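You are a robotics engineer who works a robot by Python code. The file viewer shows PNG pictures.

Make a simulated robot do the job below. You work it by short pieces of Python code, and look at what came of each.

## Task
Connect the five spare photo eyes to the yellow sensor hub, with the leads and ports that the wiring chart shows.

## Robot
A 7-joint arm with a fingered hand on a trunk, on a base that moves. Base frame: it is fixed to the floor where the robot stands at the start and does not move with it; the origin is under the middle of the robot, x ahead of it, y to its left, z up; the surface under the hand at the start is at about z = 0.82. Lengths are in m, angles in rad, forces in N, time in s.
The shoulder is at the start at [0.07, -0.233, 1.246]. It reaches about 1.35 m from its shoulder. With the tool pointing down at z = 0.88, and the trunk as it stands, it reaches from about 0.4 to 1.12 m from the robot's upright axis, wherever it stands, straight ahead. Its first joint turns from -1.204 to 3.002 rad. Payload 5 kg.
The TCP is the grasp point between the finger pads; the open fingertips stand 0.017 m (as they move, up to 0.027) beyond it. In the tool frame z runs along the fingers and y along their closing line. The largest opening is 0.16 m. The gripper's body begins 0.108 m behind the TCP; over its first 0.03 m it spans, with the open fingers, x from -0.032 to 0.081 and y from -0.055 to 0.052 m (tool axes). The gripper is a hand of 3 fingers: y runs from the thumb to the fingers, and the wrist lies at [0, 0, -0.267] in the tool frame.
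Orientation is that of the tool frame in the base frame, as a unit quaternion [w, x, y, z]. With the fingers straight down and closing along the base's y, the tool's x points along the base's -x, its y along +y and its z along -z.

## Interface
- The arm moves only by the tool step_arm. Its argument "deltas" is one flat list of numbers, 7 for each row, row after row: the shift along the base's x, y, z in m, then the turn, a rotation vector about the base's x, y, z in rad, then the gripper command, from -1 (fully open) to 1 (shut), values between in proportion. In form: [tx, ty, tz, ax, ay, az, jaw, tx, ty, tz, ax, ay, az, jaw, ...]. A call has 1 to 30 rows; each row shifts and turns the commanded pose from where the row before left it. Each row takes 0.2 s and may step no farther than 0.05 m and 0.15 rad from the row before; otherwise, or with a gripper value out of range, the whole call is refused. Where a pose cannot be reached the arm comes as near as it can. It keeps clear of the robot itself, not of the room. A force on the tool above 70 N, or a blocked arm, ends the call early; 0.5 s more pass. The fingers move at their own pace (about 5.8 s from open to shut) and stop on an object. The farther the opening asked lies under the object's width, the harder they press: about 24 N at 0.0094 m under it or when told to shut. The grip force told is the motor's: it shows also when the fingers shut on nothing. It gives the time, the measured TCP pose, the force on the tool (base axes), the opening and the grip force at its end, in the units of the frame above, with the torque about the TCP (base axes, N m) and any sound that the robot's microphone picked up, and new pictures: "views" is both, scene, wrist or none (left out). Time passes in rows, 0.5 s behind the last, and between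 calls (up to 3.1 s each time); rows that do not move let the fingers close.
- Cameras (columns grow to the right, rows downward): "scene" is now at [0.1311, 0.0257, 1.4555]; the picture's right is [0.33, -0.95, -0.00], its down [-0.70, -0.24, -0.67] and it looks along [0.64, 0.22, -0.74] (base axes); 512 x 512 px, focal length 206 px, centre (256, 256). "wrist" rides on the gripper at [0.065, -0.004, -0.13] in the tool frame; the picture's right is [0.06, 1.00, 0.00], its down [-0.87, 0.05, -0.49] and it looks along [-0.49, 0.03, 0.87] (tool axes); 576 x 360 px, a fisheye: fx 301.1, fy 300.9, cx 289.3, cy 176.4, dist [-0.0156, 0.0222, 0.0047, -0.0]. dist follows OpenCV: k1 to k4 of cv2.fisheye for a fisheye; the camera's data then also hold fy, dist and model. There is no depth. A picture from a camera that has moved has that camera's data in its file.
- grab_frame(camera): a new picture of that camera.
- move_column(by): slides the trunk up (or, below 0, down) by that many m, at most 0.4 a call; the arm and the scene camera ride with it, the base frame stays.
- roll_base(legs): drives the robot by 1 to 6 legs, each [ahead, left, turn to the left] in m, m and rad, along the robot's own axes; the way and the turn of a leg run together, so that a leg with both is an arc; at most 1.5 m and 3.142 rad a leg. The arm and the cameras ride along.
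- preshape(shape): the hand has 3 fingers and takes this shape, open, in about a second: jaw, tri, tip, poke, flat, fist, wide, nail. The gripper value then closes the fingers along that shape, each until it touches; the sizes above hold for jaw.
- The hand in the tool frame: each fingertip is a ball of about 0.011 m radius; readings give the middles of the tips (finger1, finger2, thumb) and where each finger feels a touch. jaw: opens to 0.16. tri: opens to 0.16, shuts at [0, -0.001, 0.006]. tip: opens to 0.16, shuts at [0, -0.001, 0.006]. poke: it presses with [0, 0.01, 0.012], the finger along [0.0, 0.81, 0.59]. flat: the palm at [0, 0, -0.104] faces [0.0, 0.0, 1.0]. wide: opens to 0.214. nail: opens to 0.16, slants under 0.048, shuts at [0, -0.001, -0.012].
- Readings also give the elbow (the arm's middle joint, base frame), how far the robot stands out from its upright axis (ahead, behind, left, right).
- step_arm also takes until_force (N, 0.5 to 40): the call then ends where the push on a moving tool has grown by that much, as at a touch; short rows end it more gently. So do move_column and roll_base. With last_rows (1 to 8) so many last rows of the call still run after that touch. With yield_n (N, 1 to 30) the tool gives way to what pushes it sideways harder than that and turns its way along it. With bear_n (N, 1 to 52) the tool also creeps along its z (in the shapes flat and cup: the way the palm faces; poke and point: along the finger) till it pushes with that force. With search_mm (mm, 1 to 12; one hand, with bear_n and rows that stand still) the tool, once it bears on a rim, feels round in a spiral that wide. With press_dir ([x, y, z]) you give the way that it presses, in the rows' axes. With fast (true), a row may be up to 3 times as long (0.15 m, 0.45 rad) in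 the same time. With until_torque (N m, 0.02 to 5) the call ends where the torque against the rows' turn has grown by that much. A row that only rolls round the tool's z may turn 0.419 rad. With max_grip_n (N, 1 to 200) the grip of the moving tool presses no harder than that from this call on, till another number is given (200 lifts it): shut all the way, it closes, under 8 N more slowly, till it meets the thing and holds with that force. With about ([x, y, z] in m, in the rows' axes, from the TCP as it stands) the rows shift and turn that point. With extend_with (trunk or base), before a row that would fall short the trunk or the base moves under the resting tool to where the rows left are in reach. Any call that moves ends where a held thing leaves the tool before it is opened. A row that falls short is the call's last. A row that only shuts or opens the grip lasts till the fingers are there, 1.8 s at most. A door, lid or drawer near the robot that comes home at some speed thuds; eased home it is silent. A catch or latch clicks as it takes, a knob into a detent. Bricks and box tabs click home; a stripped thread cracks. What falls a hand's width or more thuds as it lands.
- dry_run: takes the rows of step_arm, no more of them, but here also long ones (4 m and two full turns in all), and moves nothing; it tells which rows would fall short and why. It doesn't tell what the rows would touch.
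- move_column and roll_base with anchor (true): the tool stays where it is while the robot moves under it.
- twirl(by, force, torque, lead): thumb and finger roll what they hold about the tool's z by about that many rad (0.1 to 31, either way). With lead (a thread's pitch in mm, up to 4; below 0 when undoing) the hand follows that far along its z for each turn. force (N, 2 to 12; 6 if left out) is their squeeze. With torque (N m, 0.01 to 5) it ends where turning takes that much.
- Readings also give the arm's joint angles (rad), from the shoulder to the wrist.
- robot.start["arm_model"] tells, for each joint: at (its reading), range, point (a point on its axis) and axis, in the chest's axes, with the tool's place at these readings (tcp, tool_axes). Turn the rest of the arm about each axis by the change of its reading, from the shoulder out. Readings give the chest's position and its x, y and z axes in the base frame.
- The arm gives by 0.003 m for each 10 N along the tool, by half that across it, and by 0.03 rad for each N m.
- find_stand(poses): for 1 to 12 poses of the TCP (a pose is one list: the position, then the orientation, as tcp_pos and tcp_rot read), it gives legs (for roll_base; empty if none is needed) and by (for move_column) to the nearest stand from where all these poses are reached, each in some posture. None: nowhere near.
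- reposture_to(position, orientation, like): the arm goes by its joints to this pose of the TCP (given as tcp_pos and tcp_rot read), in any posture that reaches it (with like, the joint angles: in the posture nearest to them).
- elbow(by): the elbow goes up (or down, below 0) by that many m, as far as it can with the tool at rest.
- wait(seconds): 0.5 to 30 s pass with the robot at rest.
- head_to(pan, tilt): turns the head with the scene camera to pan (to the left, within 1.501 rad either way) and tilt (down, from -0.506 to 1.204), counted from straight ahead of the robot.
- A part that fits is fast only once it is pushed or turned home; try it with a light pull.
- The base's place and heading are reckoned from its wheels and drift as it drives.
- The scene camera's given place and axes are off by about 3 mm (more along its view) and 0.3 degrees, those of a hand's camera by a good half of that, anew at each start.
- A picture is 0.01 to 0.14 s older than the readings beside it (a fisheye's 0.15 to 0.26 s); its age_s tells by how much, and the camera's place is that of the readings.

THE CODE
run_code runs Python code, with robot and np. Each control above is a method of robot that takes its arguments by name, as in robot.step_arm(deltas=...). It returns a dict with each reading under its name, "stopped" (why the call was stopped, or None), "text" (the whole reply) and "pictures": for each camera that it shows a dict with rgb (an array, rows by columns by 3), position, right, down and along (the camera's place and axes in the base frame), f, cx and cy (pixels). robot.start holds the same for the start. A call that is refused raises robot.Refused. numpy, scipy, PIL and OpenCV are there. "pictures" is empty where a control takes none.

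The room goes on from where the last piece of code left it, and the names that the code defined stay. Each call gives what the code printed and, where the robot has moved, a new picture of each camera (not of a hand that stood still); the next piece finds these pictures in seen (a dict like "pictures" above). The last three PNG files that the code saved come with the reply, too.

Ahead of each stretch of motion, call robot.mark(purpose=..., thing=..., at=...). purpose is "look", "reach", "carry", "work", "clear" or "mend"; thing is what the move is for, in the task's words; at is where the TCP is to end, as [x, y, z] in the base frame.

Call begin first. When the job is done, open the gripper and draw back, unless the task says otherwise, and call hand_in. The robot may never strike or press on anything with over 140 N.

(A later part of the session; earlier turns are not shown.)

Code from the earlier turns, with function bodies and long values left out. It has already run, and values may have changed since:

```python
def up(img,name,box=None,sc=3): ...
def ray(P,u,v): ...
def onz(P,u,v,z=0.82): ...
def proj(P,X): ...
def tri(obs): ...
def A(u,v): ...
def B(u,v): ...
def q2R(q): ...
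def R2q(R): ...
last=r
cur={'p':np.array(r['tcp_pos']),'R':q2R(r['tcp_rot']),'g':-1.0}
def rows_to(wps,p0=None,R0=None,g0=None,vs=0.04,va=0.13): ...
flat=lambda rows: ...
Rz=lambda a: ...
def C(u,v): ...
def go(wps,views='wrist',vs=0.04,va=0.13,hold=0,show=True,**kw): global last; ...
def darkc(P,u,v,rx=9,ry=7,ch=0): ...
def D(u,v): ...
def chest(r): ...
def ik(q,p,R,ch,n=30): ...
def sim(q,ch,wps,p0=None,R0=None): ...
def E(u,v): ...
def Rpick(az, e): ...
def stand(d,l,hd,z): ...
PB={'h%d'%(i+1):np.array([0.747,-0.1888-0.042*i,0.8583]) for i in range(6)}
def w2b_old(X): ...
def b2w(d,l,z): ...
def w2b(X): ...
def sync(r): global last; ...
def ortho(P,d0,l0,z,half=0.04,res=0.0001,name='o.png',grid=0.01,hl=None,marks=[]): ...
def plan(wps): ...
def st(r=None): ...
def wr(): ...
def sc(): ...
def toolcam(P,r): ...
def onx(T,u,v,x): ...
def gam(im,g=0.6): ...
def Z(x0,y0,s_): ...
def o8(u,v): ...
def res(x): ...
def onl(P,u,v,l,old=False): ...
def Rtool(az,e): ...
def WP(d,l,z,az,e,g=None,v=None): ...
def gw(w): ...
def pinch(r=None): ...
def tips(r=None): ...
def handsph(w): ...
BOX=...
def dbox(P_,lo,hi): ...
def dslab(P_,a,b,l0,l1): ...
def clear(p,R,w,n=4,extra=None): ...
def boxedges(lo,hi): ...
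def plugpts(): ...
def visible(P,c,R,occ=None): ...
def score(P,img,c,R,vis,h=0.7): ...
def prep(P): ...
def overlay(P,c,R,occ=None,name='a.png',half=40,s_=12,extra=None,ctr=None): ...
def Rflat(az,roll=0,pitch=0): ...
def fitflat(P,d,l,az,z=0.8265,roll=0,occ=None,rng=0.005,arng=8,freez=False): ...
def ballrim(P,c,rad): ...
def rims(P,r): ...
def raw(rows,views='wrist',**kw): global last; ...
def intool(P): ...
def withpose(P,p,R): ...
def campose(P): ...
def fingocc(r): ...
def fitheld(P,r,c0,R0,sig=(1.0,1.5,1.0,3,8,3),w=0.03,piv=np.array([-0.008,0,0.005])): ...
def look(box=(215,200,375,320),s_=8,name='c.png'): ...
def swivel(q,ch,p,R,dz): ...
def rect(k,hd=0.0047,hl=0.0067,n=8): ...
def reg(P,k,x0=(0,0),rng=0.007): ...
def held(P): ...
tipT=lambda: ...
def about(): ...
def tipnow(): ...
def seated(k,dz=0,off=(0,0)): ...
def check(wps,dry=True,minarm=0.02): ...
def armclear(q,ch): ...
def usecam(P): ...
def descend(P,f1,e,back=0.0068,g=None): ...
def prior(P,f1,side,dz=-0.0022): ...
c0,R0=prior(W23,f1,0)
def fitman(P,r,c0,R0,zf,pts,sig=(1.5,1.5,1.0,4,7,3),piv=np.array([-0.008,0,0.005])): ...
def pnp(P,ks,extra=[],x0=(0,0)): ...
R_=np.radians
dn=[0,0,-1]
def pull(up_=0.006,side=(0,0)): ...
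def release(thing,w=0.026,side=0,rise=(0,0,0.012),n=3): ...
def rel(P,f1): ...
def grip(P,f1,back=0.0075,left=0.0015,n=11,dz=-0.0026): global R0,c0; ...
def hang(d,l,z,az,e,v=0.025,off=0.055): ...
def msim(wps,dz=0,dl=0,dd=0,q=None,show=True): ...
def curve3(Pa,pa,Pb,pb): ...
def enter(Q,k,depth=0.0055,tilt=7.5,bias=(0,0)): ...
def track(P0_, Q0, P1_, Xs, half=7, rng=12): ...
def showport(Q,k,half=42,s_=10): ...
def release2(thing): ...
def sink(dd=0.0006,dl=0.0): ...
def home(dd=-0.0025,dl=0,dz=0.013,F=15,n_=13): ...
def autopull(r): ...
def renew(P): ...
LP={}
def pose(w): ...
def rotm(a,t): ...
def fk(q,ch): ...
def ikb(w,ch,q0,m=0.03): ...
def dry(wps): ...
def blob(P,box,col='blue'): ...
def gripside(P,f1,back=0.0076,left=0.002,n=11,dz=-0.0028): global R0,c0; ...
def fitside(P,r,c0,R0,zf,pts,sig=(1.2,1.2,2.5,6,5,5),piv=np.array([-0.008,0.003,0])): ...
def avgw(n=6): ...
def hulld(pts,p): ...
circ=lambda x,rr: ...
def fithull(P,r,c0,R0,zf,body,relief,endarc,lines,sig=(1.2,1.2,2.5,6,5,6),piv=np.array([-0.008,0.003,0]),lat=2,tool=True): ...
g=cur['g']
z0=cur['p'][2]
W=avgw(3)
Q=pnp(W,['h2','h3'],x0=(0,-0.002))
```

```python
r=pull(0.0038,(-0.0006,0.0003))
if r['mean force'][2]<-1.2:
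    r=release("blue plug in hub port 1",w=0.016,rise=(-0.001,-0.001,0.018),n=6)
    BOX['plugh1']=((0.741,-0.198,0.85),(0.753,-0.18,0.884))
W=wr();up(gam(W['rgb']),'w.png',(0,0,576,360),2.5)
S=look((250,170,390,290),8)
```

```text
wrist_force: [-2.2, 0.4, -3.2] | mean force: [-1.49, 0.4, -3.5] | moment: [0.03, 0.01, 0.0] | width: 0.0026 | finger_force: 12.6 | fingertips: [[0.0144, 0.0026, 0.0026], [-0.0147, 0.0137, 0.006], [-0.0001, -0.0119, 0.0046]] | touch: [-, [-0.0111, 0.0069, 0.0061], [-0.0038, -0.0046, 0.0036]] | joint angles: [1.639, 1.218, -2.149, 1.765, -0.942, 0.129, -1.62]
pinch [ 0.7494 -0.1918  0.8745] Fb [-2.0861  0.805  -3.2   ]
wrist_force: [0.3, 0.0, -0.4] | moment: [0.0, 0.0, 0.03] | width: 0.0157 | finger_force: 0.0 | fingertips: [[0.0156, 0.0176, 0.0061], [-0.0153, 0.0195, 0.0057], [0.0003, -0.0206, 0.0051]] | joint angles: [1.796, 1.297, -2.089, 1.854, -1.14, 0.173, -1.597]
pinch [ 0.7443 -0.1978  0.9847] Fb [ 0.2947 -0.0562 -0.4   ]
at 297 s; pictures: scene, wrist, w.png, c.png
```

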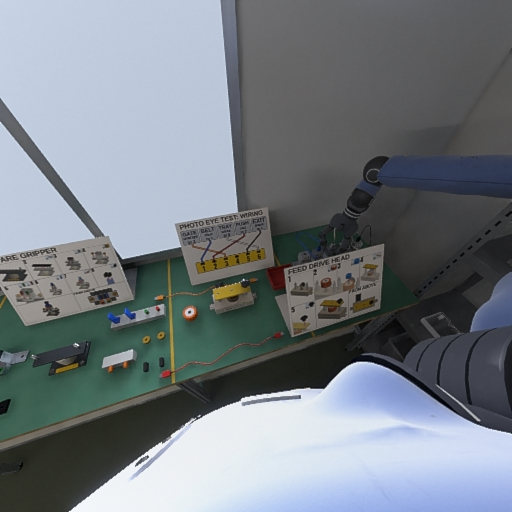

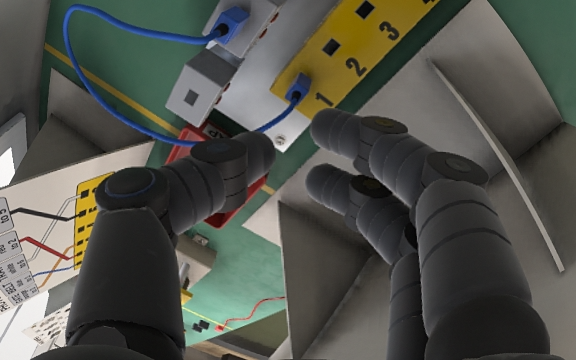

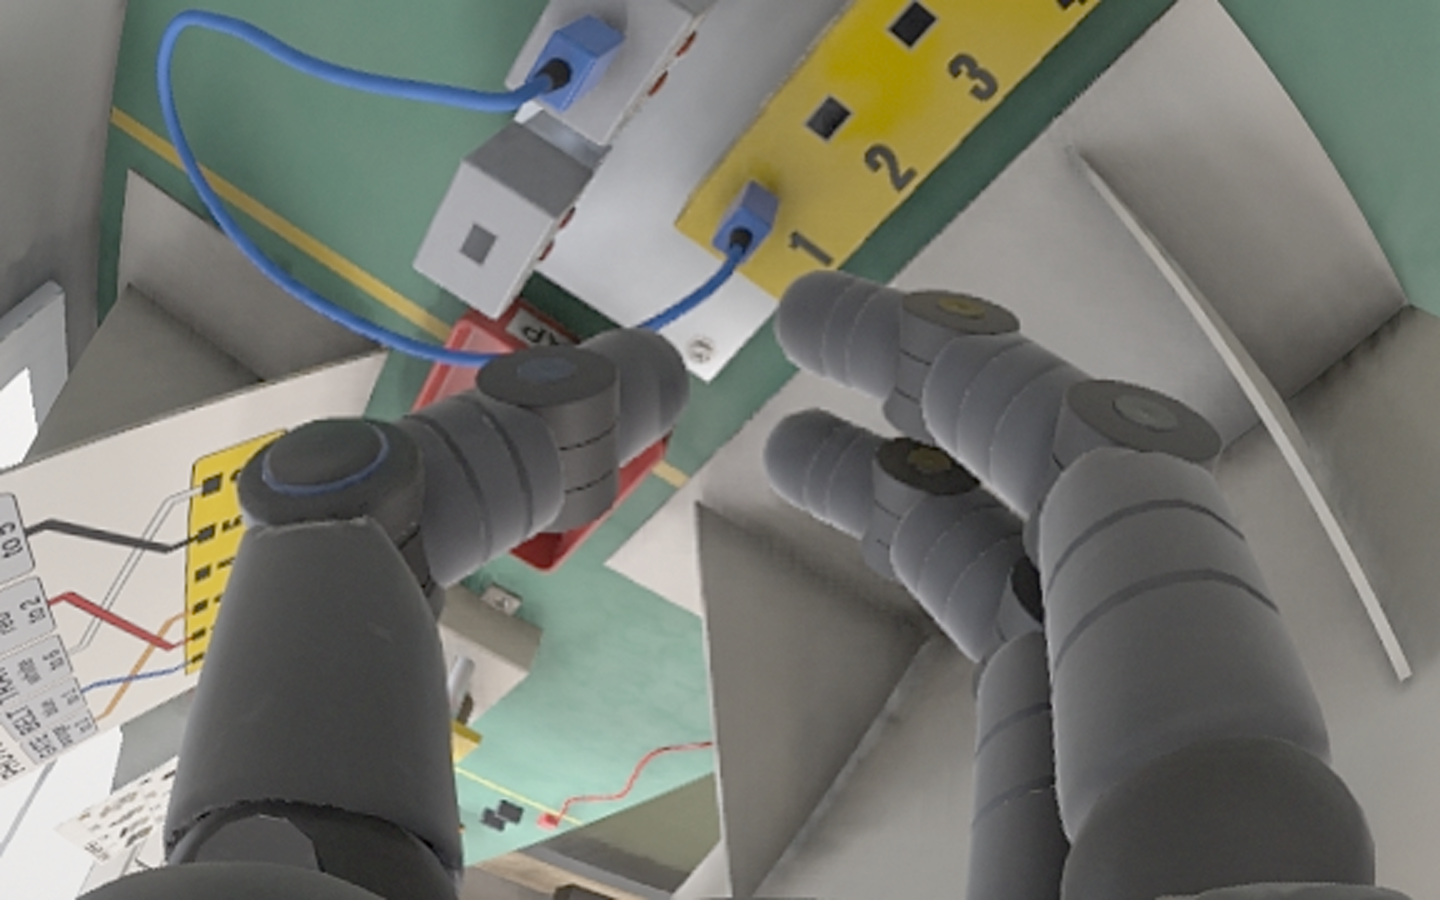

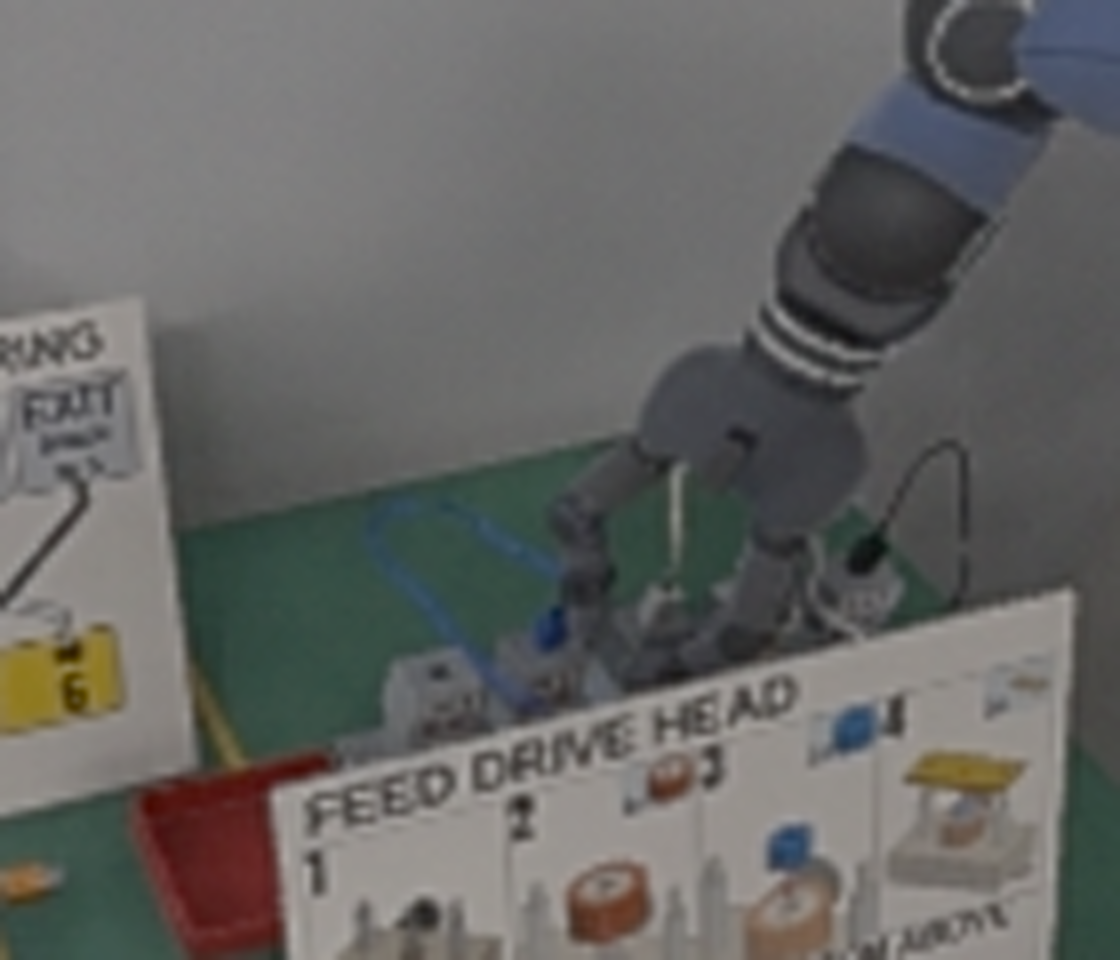

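```python
Q=pnp(W,['h2','h3','GATE'],x0=(0,-0.002))
pa=[((250+u/8)*2.5,(170+v/8)*2.5) for u,v in [(555,610),(550,572),(500,545),(450,510),(400,505),(373,535),(410,585),(455,640),(500,688),(525,703)]]
pb=[(555,75),(500,103),(400,92),(300,62),(200,18),(165,60),(190,170),(260,260),(360,330),(470,360),(560,355),(650,325),(720,275),(740,240)]
curve3(S,pa,Q,pb)
print(LP['redL'],LP['redR'])
up(gam(W['rgb']),'w.png',(180,300,250,350),14)
S=look((130,340,200,400),14)
```

```text
h2 [-0.0003 -0.003   8.1031]
  h3 [-0.0002 -0.0035  9.003 ]
  GATE [ 0.0002 -0.0016  6.6453]
cam shift [-0.      0.0031 -0.0022] rot [ 0.0009  0.0006 -0.0014] res [-0.   0.  -0.1  0.2  0.  -0.2]
(798.4375, 615.625) [array([ 0.82 , -0.212,  0.933]), array([ 0.783, -0.181,  0.978])]
(796.875, 603.75) [array([ 0.831, -0.21 ,  0.955]), array([ 0.8  , -0.183,  0.993])]
(781.25, 595.3125) [array([ 0.867, -0.196,  0.949]), array([ 0.833, -0.17 ,  0.987])]
(765.625, 584.375) [array([ 0.912, -0.186,  0.941]), array([ 0.888, -0.169,  0.967])]
(750.0, 582.8125) [array([ 0.93 , -0.161,  0.934])]
(741.5625, 592.1875) [array([ 0.949, -0.156,  0.895]), array([ 0.916, -0.136,  0.93 ])]
(753.125, 607.8125) [array([ 0.9  , -0.161,  0.892]), array([ 0.854, -0.129,  0.947])]
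(767.1875, 625.0) [array([ 0.854, -0.172,  0.884]), array([ 0.806, -0.136,  0.945])]
(781.25, 640.0) [array([ 0.773, -0.152,  0.932])]
(789.0625, 644.6875) [array([ 0.763, -0.164,  0.926])]
[ 0.4966  0.5442  0.8255 90.4247  6.6324] [  0.5085   0.1125   0.8255 -88.9318   5.8914]
at 297 s; pictures: w.png, c.png
```

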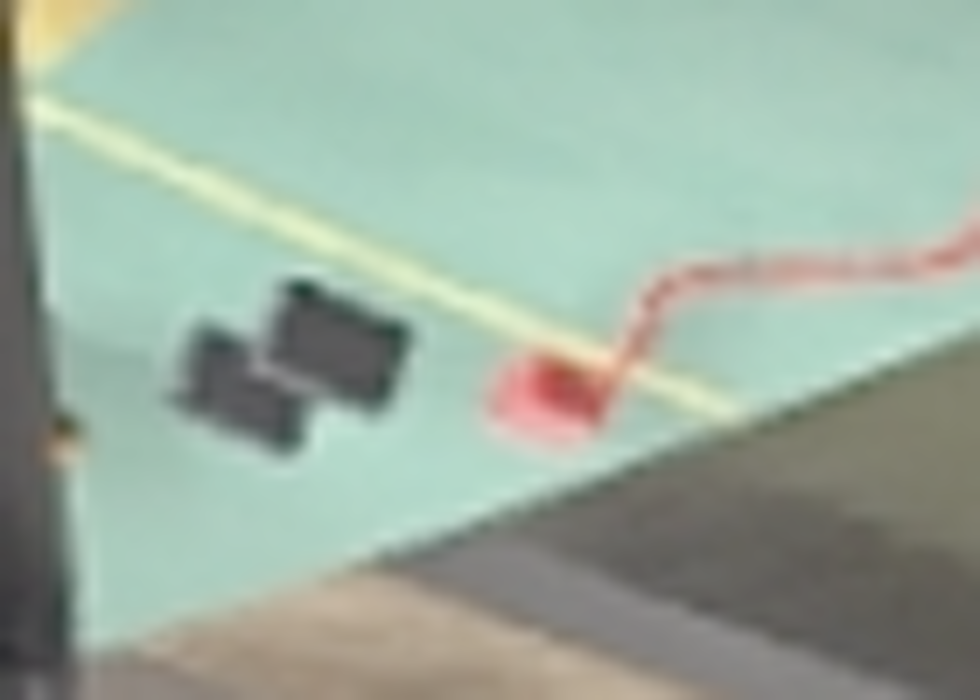

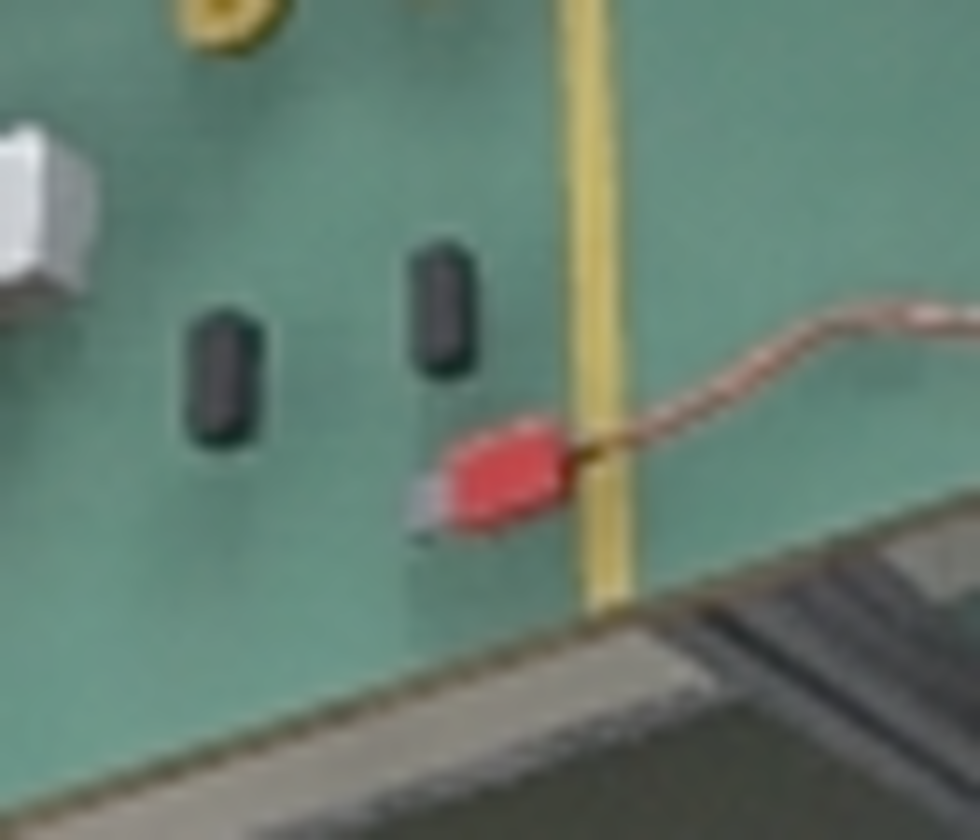

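```python
PHI=R_(23)
tored=[WP(0.745,-0.185,1.07,265,98,gw(0.023)),WP(0.72,-0.06,1.13,215,85),WP(0.66,0.15,1.12,150,65),WP(0.56,0.40,1.02,105,38),WP(0.497,0.525,0.92,90.4,22),WP(0.495,0.536,0.885,90.4,21,None,0.015)]
msim(tored+[WP(0.495,0.536,0.836,90.4,21)]);ok=check(tored);print(ok,dry(tored+[WP(0.495,0.536,0.828,90.4,21)]))
```

```text
[ 0.75 -0.19  1.07] 0.0 [ 1.91  1.27 -2.03  1.94 -1.32  0.14 -1.23] [0.227 0.294 0.101]
    [ 0.72 -0.07  1.14] 0.0 [ 2.02  1.01 -2.06  2.13 -1.44  0.18  0.06] [0.284 0.302 0.172]
    [0.66 0.15 1.13] 0.0 [ 1.81  0.8  -1.87  2.12 -1.26  0.5   1.46] [0.261 0.285 0.254]
    [0.56 0.4  1.03] 0.0 [ 1.29  0.78 -1.75  2.29 -0.58 -0.    2.23] [0.117 0.396 0.266]
    [0.5  0.52 0.93] 0.0 [ 0.85  0.65 -1.78  2.19 -0.1  -0.25  1.92] [0.041 0.483 0.322]
    [0.49 0.53 0.89] 0.0 [ 0.8   0.62 -1.79  2.12 -0.06 -0.2   1.87] [0.032 0.493 0.335]
    [0.49 0.53 0.85] 0.0 [ 0.76  0.6  -1.81  2.03 -0.03 -0.14  1.82] [0.02  0.505 0.343]
clear [(0.027, 'blk1', 20), (0.0318, 'board', 41), (0.042, 'gus1', 41), (0.0515, 'table', 0), (0.0601, 'gus2', 42), (0.064, 'plugBELT', 0)] ik 0.0 [ 0.79  0.62 -1.78  2.12 -0.07 -0.2   1.87]
every row is in reach
True every row is in reach
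at 297 s; pictures: scene, wrist
```

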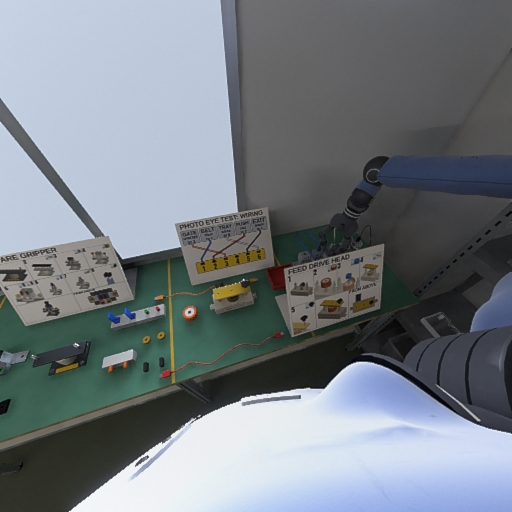

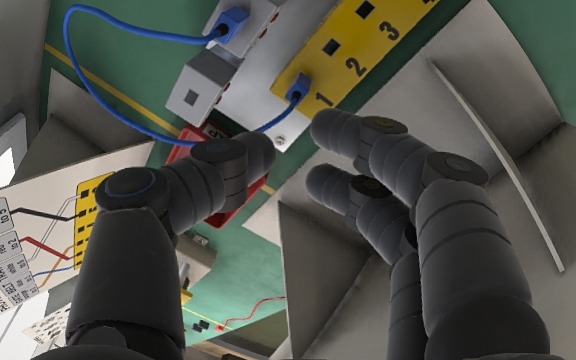

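```python
qf=msim(tored+[WP(0.495,0.536,0.832,90.4,21)],show=False);ch=chest(last)
w=WP(0.495,0.536,0.832,90.4,21)
def nullwalk(q,w,ch,steps,sg):
    out=[];prev=None
    for i in range(steps):
        t,Rm,pts,axs=fk(q,ch);J=np.r_[np.cross(axs,t-pts).T,axs.T];v=np.linalg.svd(J)[2][-1]
        if prev is None:v=v*np.sign((fk(q+0.01*v,ch)[2][3]-pts[3])[2])*sg
        else:v=v*np.sign(v@prev)
        prev=v;q,e=ik(q+0.15*v,w[0],w[1],ch);print(np.round(w2b(fk(q,ch)[2][3]),2),np.round(q,2),armclear(q,ch))
print(np.round(w2b(fk(qf,ch)[2][3]),2),armclear(qf,ch));nullwalk(qf,w,ch,7,1);print();nullwalk(qf,w,ch,4,-1)
msim(tored[-1:]+[w],dz=0.09,q=qf)
```

```text
[ 0.51 -0.21  1.09] [0.019 0.505 0.344]
[ 0.54 -0.2   1.11] [ 0.83  0.58 -1.91  2.02  0.05 -0.14  1.85] [0.014 0.479 0.352]
[ 0.56 -0.19  1.13] [ 0.9   0.56 -2.01  2.02  0.13 -0.14  1.88] [0.011 0.453 0.363]
[ 0.59 -0.18  1.15] [ 0.97  0.53 -2.11  2.02  0.21 -0.14  1.91] [0.007 0.428 0.379]
[ 0.61 -0.16  1.17] [ 1.03  0.49 -2.2   2.02  0.29 -0.15  1.95] [0.002 0.404 0.399]
[ 0.63 -0.14  1.19] [ 1.09  0.45 -2.3   2.02  0.37 -0.16  1.98] [-0.002  0.381  0.423]
[ 0.66 -0.12  1.21] [ 1.15  0.4  -2.39  2.02  0.46 -0.17  2.01] [-0.008  0.36   0.451]
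[ 0.67 -0.09  1.23] [ 1.2   0.34 -2.47  2.01  0.55 -0.19  2.05] [-0.012  0.34   0.482]

[ 0.48 -0.22  1.07] [ 0.68  0.61 -1.71  2.02 -0.1  -0.14  1.78] [0.023 0.525 0.339]
[ 0.46 -0.22  1.06] [ 0.61  0.62 -1.61  2.02 -0.18 -0.14  1.75] [0.026 0.525 0.336]
[ 0.43 -0.22  1.04] [ 0.53  0.62 -1.51  2.02 -0.25 -0.15  1.72] [0.03  0.525 0.336]
[ 0.4  -0.22  1.02] [ 0.45  0.61 -1.41  2.02 -0.32 -0.15  1.69] [0.034 0.525 0.339]
    [0.49 0.53 0.89] 0.0 [ 0.73  0.58 -1.83  1.95 -0.   -0.09  1.79] [0.053 0.513 0.352]
    [0.49 0.53 0.84] 0.0 [ 0.69  0.56 -1.84  1.85  0.02 -0.02  1.75] [0.04  0.524 0.366]
at 297 s; pictures: none, as the robot has not moved
```

```python
robot.mark(purpose="reach",thing="red lead's plug",at=list(w[0]))
r=robot.move_column(by=0.09);sync(r);st()
tored=[WP(0.72,-0.06,1.14,215,85,gw(0.023)),WP(0.66,0.15,1.125,150,65),WP(0.56,0.40,1.02,105,38),WP(0.497,0.525,0.92,90.4,22),WP(0.494,0.534,0.88,90.4,21,None,0.015)]
msim(tored)
if check(tored):
    r=go(tored,va=0.13,hold=1);st();print(armclear(np.array(r['joint angles']),chest(r)))
W=wr();f1=fitflat(W,0.4966,0.5442,90.4,z=0.8255,rng=0.008,arng=8);print(f1)
overlay(W,b2w(*f1[:3]),Rflat(f1[3]));up(gam(W['rgb'],0.8),'w.png',(180,60,420,260),5)
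```

```text
bench tcp [ 0.7465 -0.2069  1.0756] elbow [ 0.3717 -0.4486  1.5644] chest z 1.5397
    [ 0.72 -0.07  1.15] 0.0 [ 1.84  1.02 -2.01  2.11 -1.4   0.05  0.05] [0.293 0.291 0.17 ]
    [0.66 0.15 1.13] 0.0 [ 1.65  0.8  -1.85  2.08 -1.26  0.37  1.41] [0.266 0.273 0.258]
    [0.56 0.4  1.03] 0.0 [ 1.12  0.77 -1.72  2.18 -0.58 -0.02  2.06] [0.117 0.394 0.27 ]
    [0.5  0.52 0.93] 0.0 [ 0.71  0.63 -1.74  2.04 -0.09 -0.15  1.8 ] [0.063 0.522 0.331]
    [0.49 0.53 0.89] 0.0 [ 0.67  0.6  -1.75  1.95 -0.06 -0.09  1.75] [0.054 0.529 0.346]
clear [(0.023, 'blk1', 20), (0.0391, 'board', 0), (0.0465, 'table', 0), (0.0725, 'gus1', 41), (0.095, 'ring', 21), (0.1013, 'rack', 42)] ik 0.0 [ 0.67  0.6  -1.75  1.95 -0.06 -0.09  1.75]
every row is in reach
stop: None | tcp [0.3907 0.6215 0.8908] err [-0.      0.0005  0.0016] rerr [0.0005 0.0033 0.0065] F [-0.7, -0.3, 0.1] M [-0.03, -0.02, -0.04] w 0.0229 ff 0.0 q [0.707, 0.599, -1.803, 1.96, -0.024, -0.08, 1.77]
    ['fingertips: [[0.0143, 0.0224, 0.0059], [-0.015, 0.0213, 0.006], [0.0, -0.0242, 0.0052]]', 'elbow: [0.5266, -0.0995, 1.1689]', "joints allow a turn about the tool's z of: [1.396, -5.061]"]
bench tcp [0.4924 0.5321 0.8908] elbow [ 0.4908 -0.2016  1.1689] chest z 1.5417
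[0.055 0.521 0.349]
[ 0.4969  0.5405  0.8255 91.8135  5.8073]
at 308 s; pictures: scene, wrist, a.png, w.png
```

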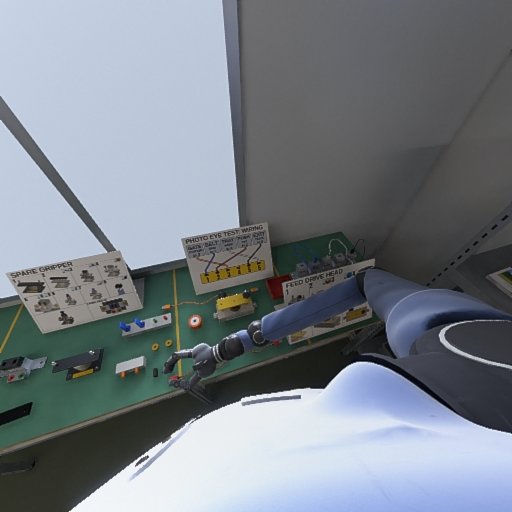

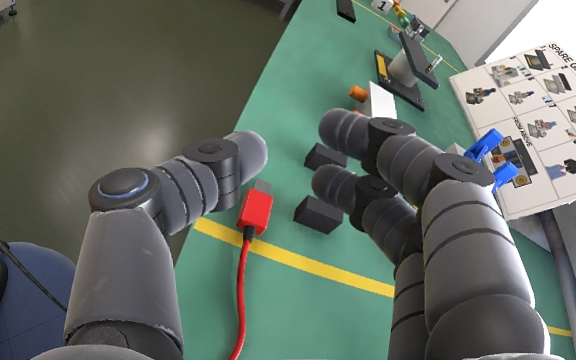

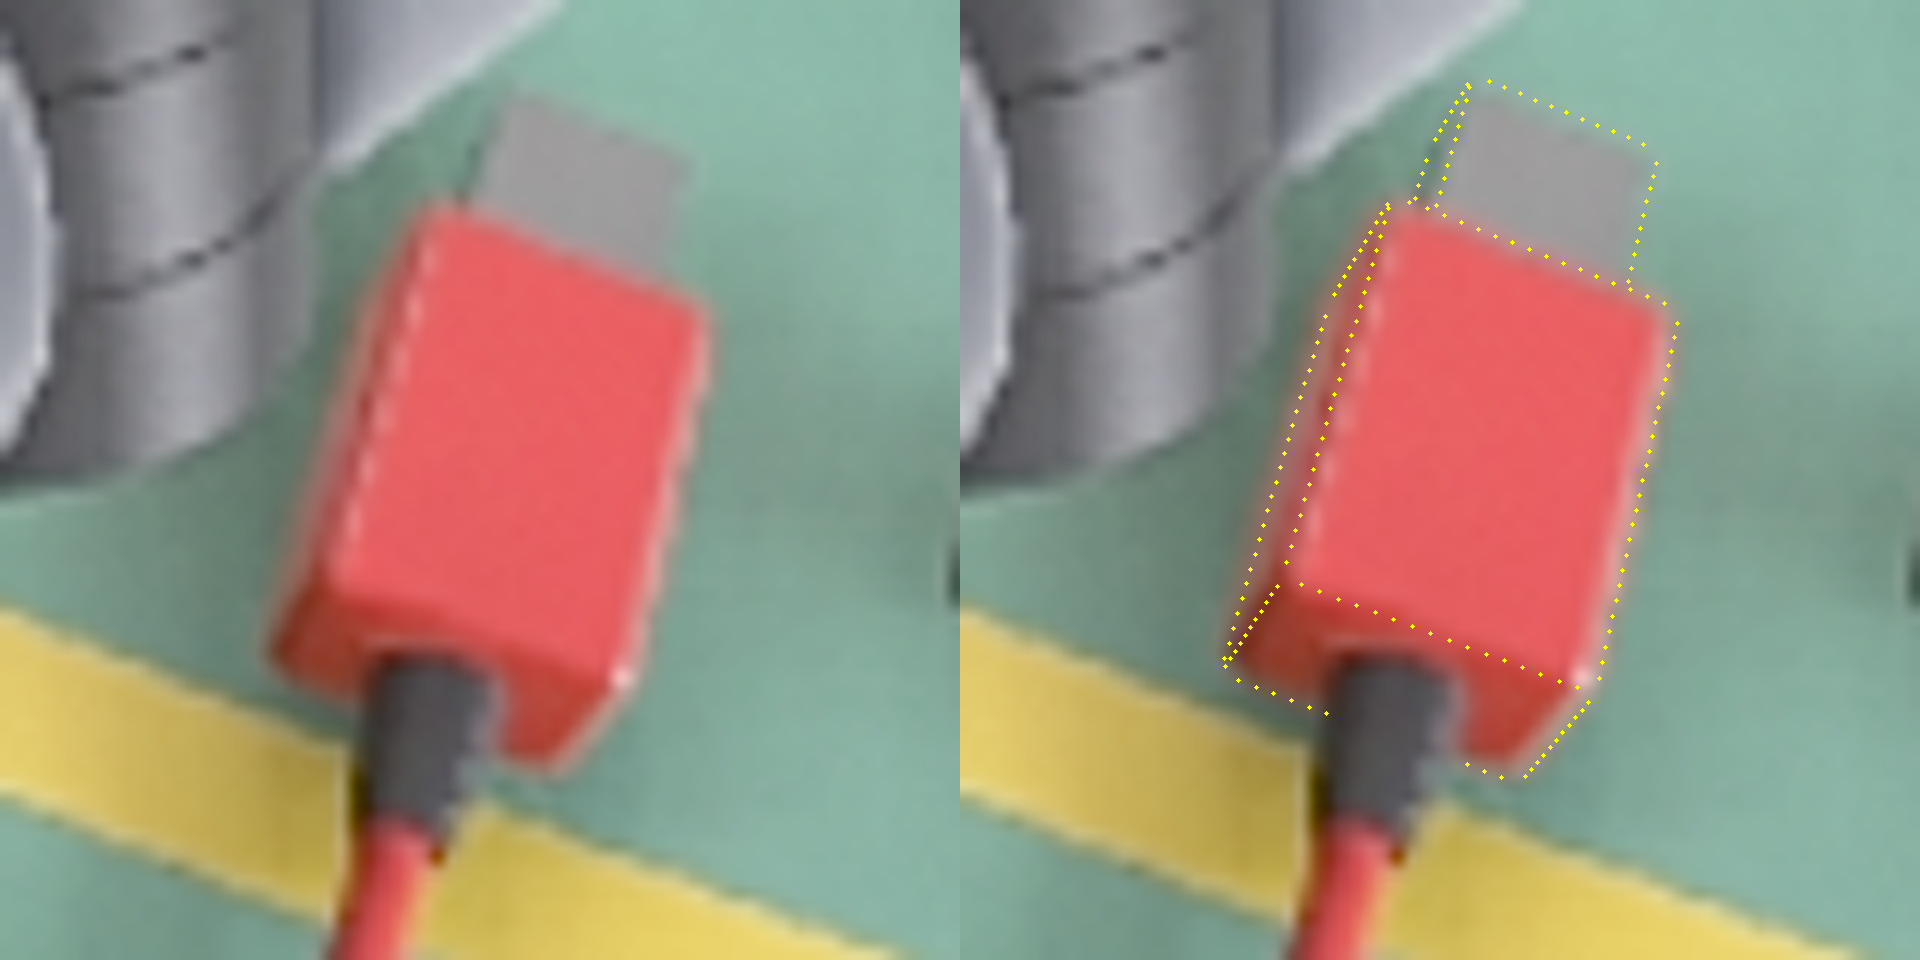

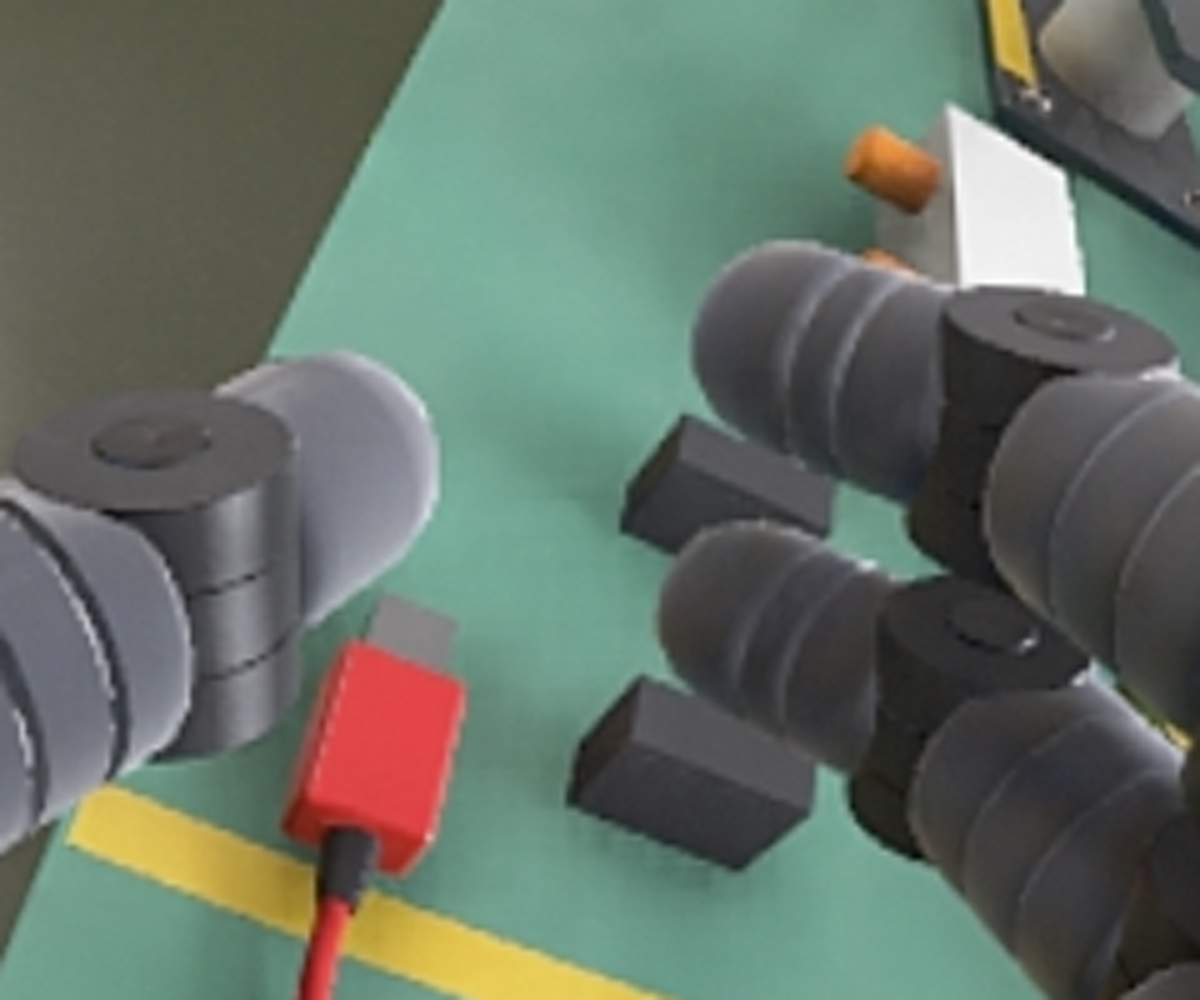

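```python
zz=Z(180,60,5)
for uv,z in [((567,803),0.8195),((738,870),0.8195),((630,735),0.835),((810,808),0.835),((642,675),0.835)]:print(w2b(onz(W,*zz(*uv),z)))
w=WP(0.4969+0.0002-0.002,0.5405-0.0074,0.834,91.3,21);print([w2b(w[0]+w[1].apply(t)) for t in r['fingertips']])
```

```text
[0.5267 0.5498 0.8195]
[0.5556 0.5499 0.8195]
[0.5285 0.5537 0.835 ]
[0.5582 0.554  0.835 ]
[0.5287 0.5646 0.835 ]
[array([0.5082, 0.5444, 0.8616]), array([0.5189, 0.5349, 0.836 ]), array([0.4712, 0.5317, 0.8325])]
at 308 s; pictures: none, as the robot has not moved
```

```python
BOX['blk1']=((0.5265,0.549,0.82),(0.557,0.615,0.842))
f1[3]=91.2;f1[0]-=0.0008
r=descend(W,f1,21,back=0.0074)
print(armclear(np.array(r['joint angles']),chest(r)))
W=wr();f1=fitflat(W,f1[0],f1[1],f1[3],z=0.8255,rng=0.003,arng=4);rel(W,f1)
overlay(W,b2w(*f1[:3]),Rflat(f1[3]),half=45,s_=10)
```

```text
clear [(0.0035, 'table', 0), (0.0045, 'blk1', 20), (0.0397, 'board', 41), (0.0625, 'gus1', 41), (0.0776, 'ring', 21), (0.1059, 'wheel', 21)] ik 0.0 [ 0.68  0.57 -1.82  1.86 -0.01 -0.01  1.74]
every row is in reach
stop: stopped in row 15: the force on the tool changed by as much as was asked; the commanded pose now lies on the row's line, as far along as the tool got | tcp [0.3928 0.6207 0.8428] err [-0.0003  0.0002  0.0056] rerr [ 0.0016 -0.0016 -0.0001] F [-0.1, 0.3, 0.2] M [0.02, 0.01, 0.0] w 0.0229 ff 0.0 q [0.681, 0.569, -1.826, 1.859, 0.003, -0.009, 1.737]
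    ['fingertips: [[0.0143, 0.0224, 0.0059], [-0.015, 0.0213, 0.006], [0.0002, -0.0232, 0.0054]]', 'touch: [-, -, [-0.0072, -0.0263, 0.0197]]', 'elbow: [0.5198, -0.0897, 1.1527]', "joints allow a turn about the tool's z of: [1.396, -5.061]", "stopped in row 15: the force on the tool changed by as much as was asked; the commanded pose now lies on the row's line, as far along as the tool got"]
[0.4959 0.5333 0.8336] [[0.509  0.5446 0.8612]
 [0.5197 0.5351 0.8356]
 [0.4729 0.5324 0.8325]]
[0.041 0.527 0.363]
[ 0.4963  0.5408  0.8255 91.4209  6.3927] pinch along/left/up [-0.0078  0.0003  0.0061]
at 312 s; pictures: scene, wrist, a.png
```

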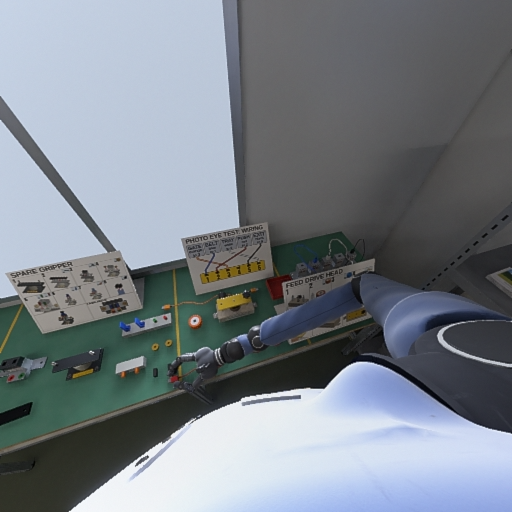

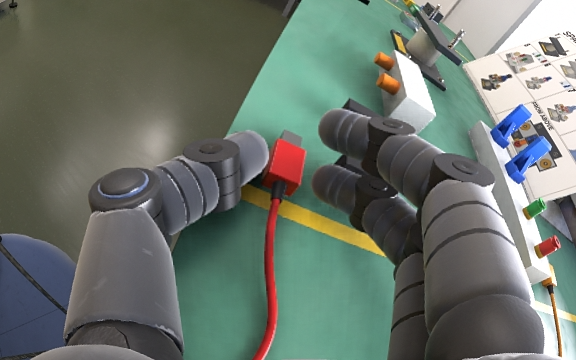

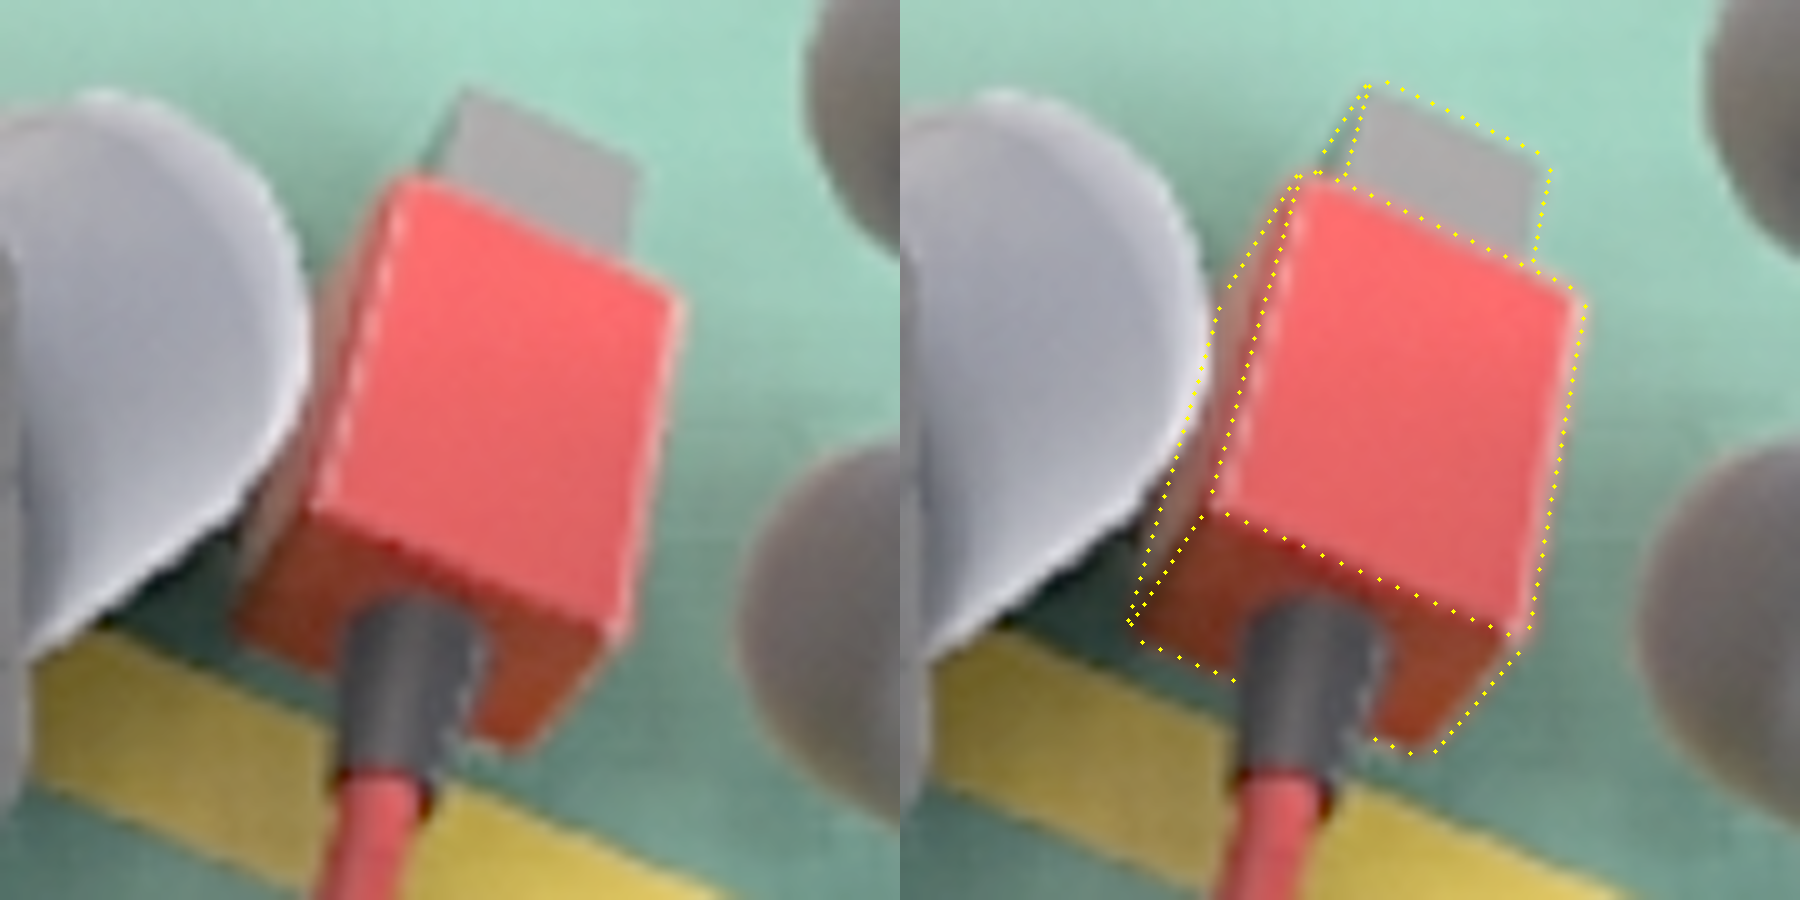

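```python
r=grip(W,f1,back=0.0072,left=0.001)
if r['touch'][1] is not None and r['touch'][2] is not None:
    robot.mark(purpose="carry",thing="red lead to hub port 2",at=list(WP(0.747,-0.2338,0.92,183,102)[0]))
    r=raw([[0,0,0.007,0,0,0,1]]*5)
    W=wr();hc,hR=fitheld(W,last,c0,R0);zf=overlay(intool(W),hc,hR,None,half=42,s_=10)
liftr=[WP(0.505,0.50,0.98,91,26,None,0.03),WP(0.53,0.43,1.13,95,42,None,0.03),WP(0.555,0.36,1.24,105,58,None,0.025),WP(0.575,0.335,1.31,115,66,None,0.018)]
over=[hang(0.60,0.27,1.39,135,72,0.018,0.05),hang(0.68,0.13,1.42,175,76,0.026,0.05),hang(0.78,-0.03,1.42,215,78,0.028,0.055),hang(0.88,-0.12,1.42,238,78,0.025,0.06),hang(0.96,-0.14,1.41,243,78,0.018,0.06),hang(0.995,-0.14,1.38,243,80,0.012,0.06),hang(1.0,-0.14,1.33,243,90,0.015,0.06)]
msim(liftr+over);print(check(liftr+over))
```

```text
[ 0.4963  0.5408  0.8255 91.4209  6.3927] pinch along/left/up [-0.0078  0.0003  0.0061]
wrist_force: [0.5, -1.0, 0.7] | mean force: [0.03, 0.1, 0.65] | moment: [-0.01, -0.01, -0.03] | width: 0.0135 | finger_force: 7.6 | fingertips: [[0.015, 0.014, 0.0053], [-0.0158, 0.0182, 0.0056], [-0.0005, -0.0155, 0.0038]] | touch: [-, [-0.012, 0.0098, 0.006], [-0.0039, -0.0066, 0.0047]] | joint angles: [0.677, 0.569, -1.826, 1.855, 0.005, -0.009, 1.733]
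pinch [0.4951 0.5331 0.8315] Fb [ 0.3038 -1.076   0.7   ]
[[0.5002 0.5427 0.8568]
 [0.5164 0.5337 0.8318]
 [0.4794 0.5316 0.8332]]
wrist_force: [-0.3, 0.3, 0.5] | moment: [-0.02, 0.01, 0.0] | width: 0.0094 | finger_force: 11.6 | fingertips: [[0.0149, 0.0082, 0.003], [-0.0146, 0.0187, 0.007], [0.0, -0.0143, 0.0047]] | touch: [-, [-0.012, 0.0108, 0.0062], [-0.0047, -0.0053, 0.0049]] | joint angles: [0.695, 0.59, -1.805, 1.927, -0.023, -0.056, 1.752]
pinch [0.4952 0.5343 0.8659] Fb [-0.2385  0.3509  0.5   ]
-6.966 [ 1.4 -0.4 -0.1 -0.1 -0.   0.6] tip [-0.0009  0.0044  0.0382]
-6.963 [ 1.  -0.3  0.3  0.8 -0.3  0.7] tip [-0.0004  0.0043  0.0376]
-6.929 [ 1.  -0.3  0.4  0.3 -0.4  0.5] tip [-0.0004  0.0045  0.0376]
    [0.5  0.5  0.99] 0.0 [ 0.84  0.68 -1.77  2.17 -0.17 -0.24  1.92] [0.077 0.492 0.31 ]
    [0.53 0.43 1.14] 0.0 [ 1.27  0.71 -1.7   2.42 -0.64 -0.3   2.48] [0.241 0.402 0.303]
    [0.55 0.36 1.25] 0.0 [ 1.65  0.68 -1.63  2.45 -0.96  0.06  2.71] [0.378 0.372 0.323]
    [0.57 0.34 1.32] 0.0 [ 1.82  0.64 -1.58  2.39 -1.09  0.32  2.61] [0.461 0.372 0.345]
    [0.56 0.31 1.4 ] 0.0 [ 1.99  0.61 -1.54  2.35 -1.2   0.59  2.31] [0.53  0.389 0.373]
    [0.62 0.13 1.43] 0.0 [ 2.21  0.75 -1.81  2.23 -1.46  0.74  1.13] [0.559 0.35  0.323]
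    [ 0.73 -0.07  1.43] 0.0 [ 2.52  0.75 -2.4   2.   -1.45  0.62 -0.08] [0.571 0.262 0.358]
    [ 0.85 -0.18  1.43] 0.0 [ 2.47  0.69 -2.55  1.67 -1.44  0.54 -0.78] [0.573 0.162 0.374]
    [ 0.93 -0.2   1.42] 0.0 [ 2.34  0.6  -2.56  1.42 -1.41  0.57 -1.  ] [0.571 0.081 0.398]
    [ 0.97 -0.2   1.39] 0.0 [ 2.27  0.59 -2.55  1.34 -1.36  0.58 -1.01] [0.565 0.051 0.395]
    [ 0.97 -0.2   1.34] 0.0 [ 2.23  0.72 -2.49  1.39 -1.22  0.55 -0.96] [0.561 0.067 0.323]
clear [(0.0377, 'wall', 1), (0.0465, 'blk1', 20), (0.0543, 'board', 41), (0.0629, 'table', 0), (0.0728, 'gus1', 41), (0.0998, 'winframe', 41)] ik 0.0 [ 2.23  0.72 -2.49  1.39 -1.22  0.55 -0.96]
every row is in reach
True
at 315 s; pictures: scene, wrist, a.png
```

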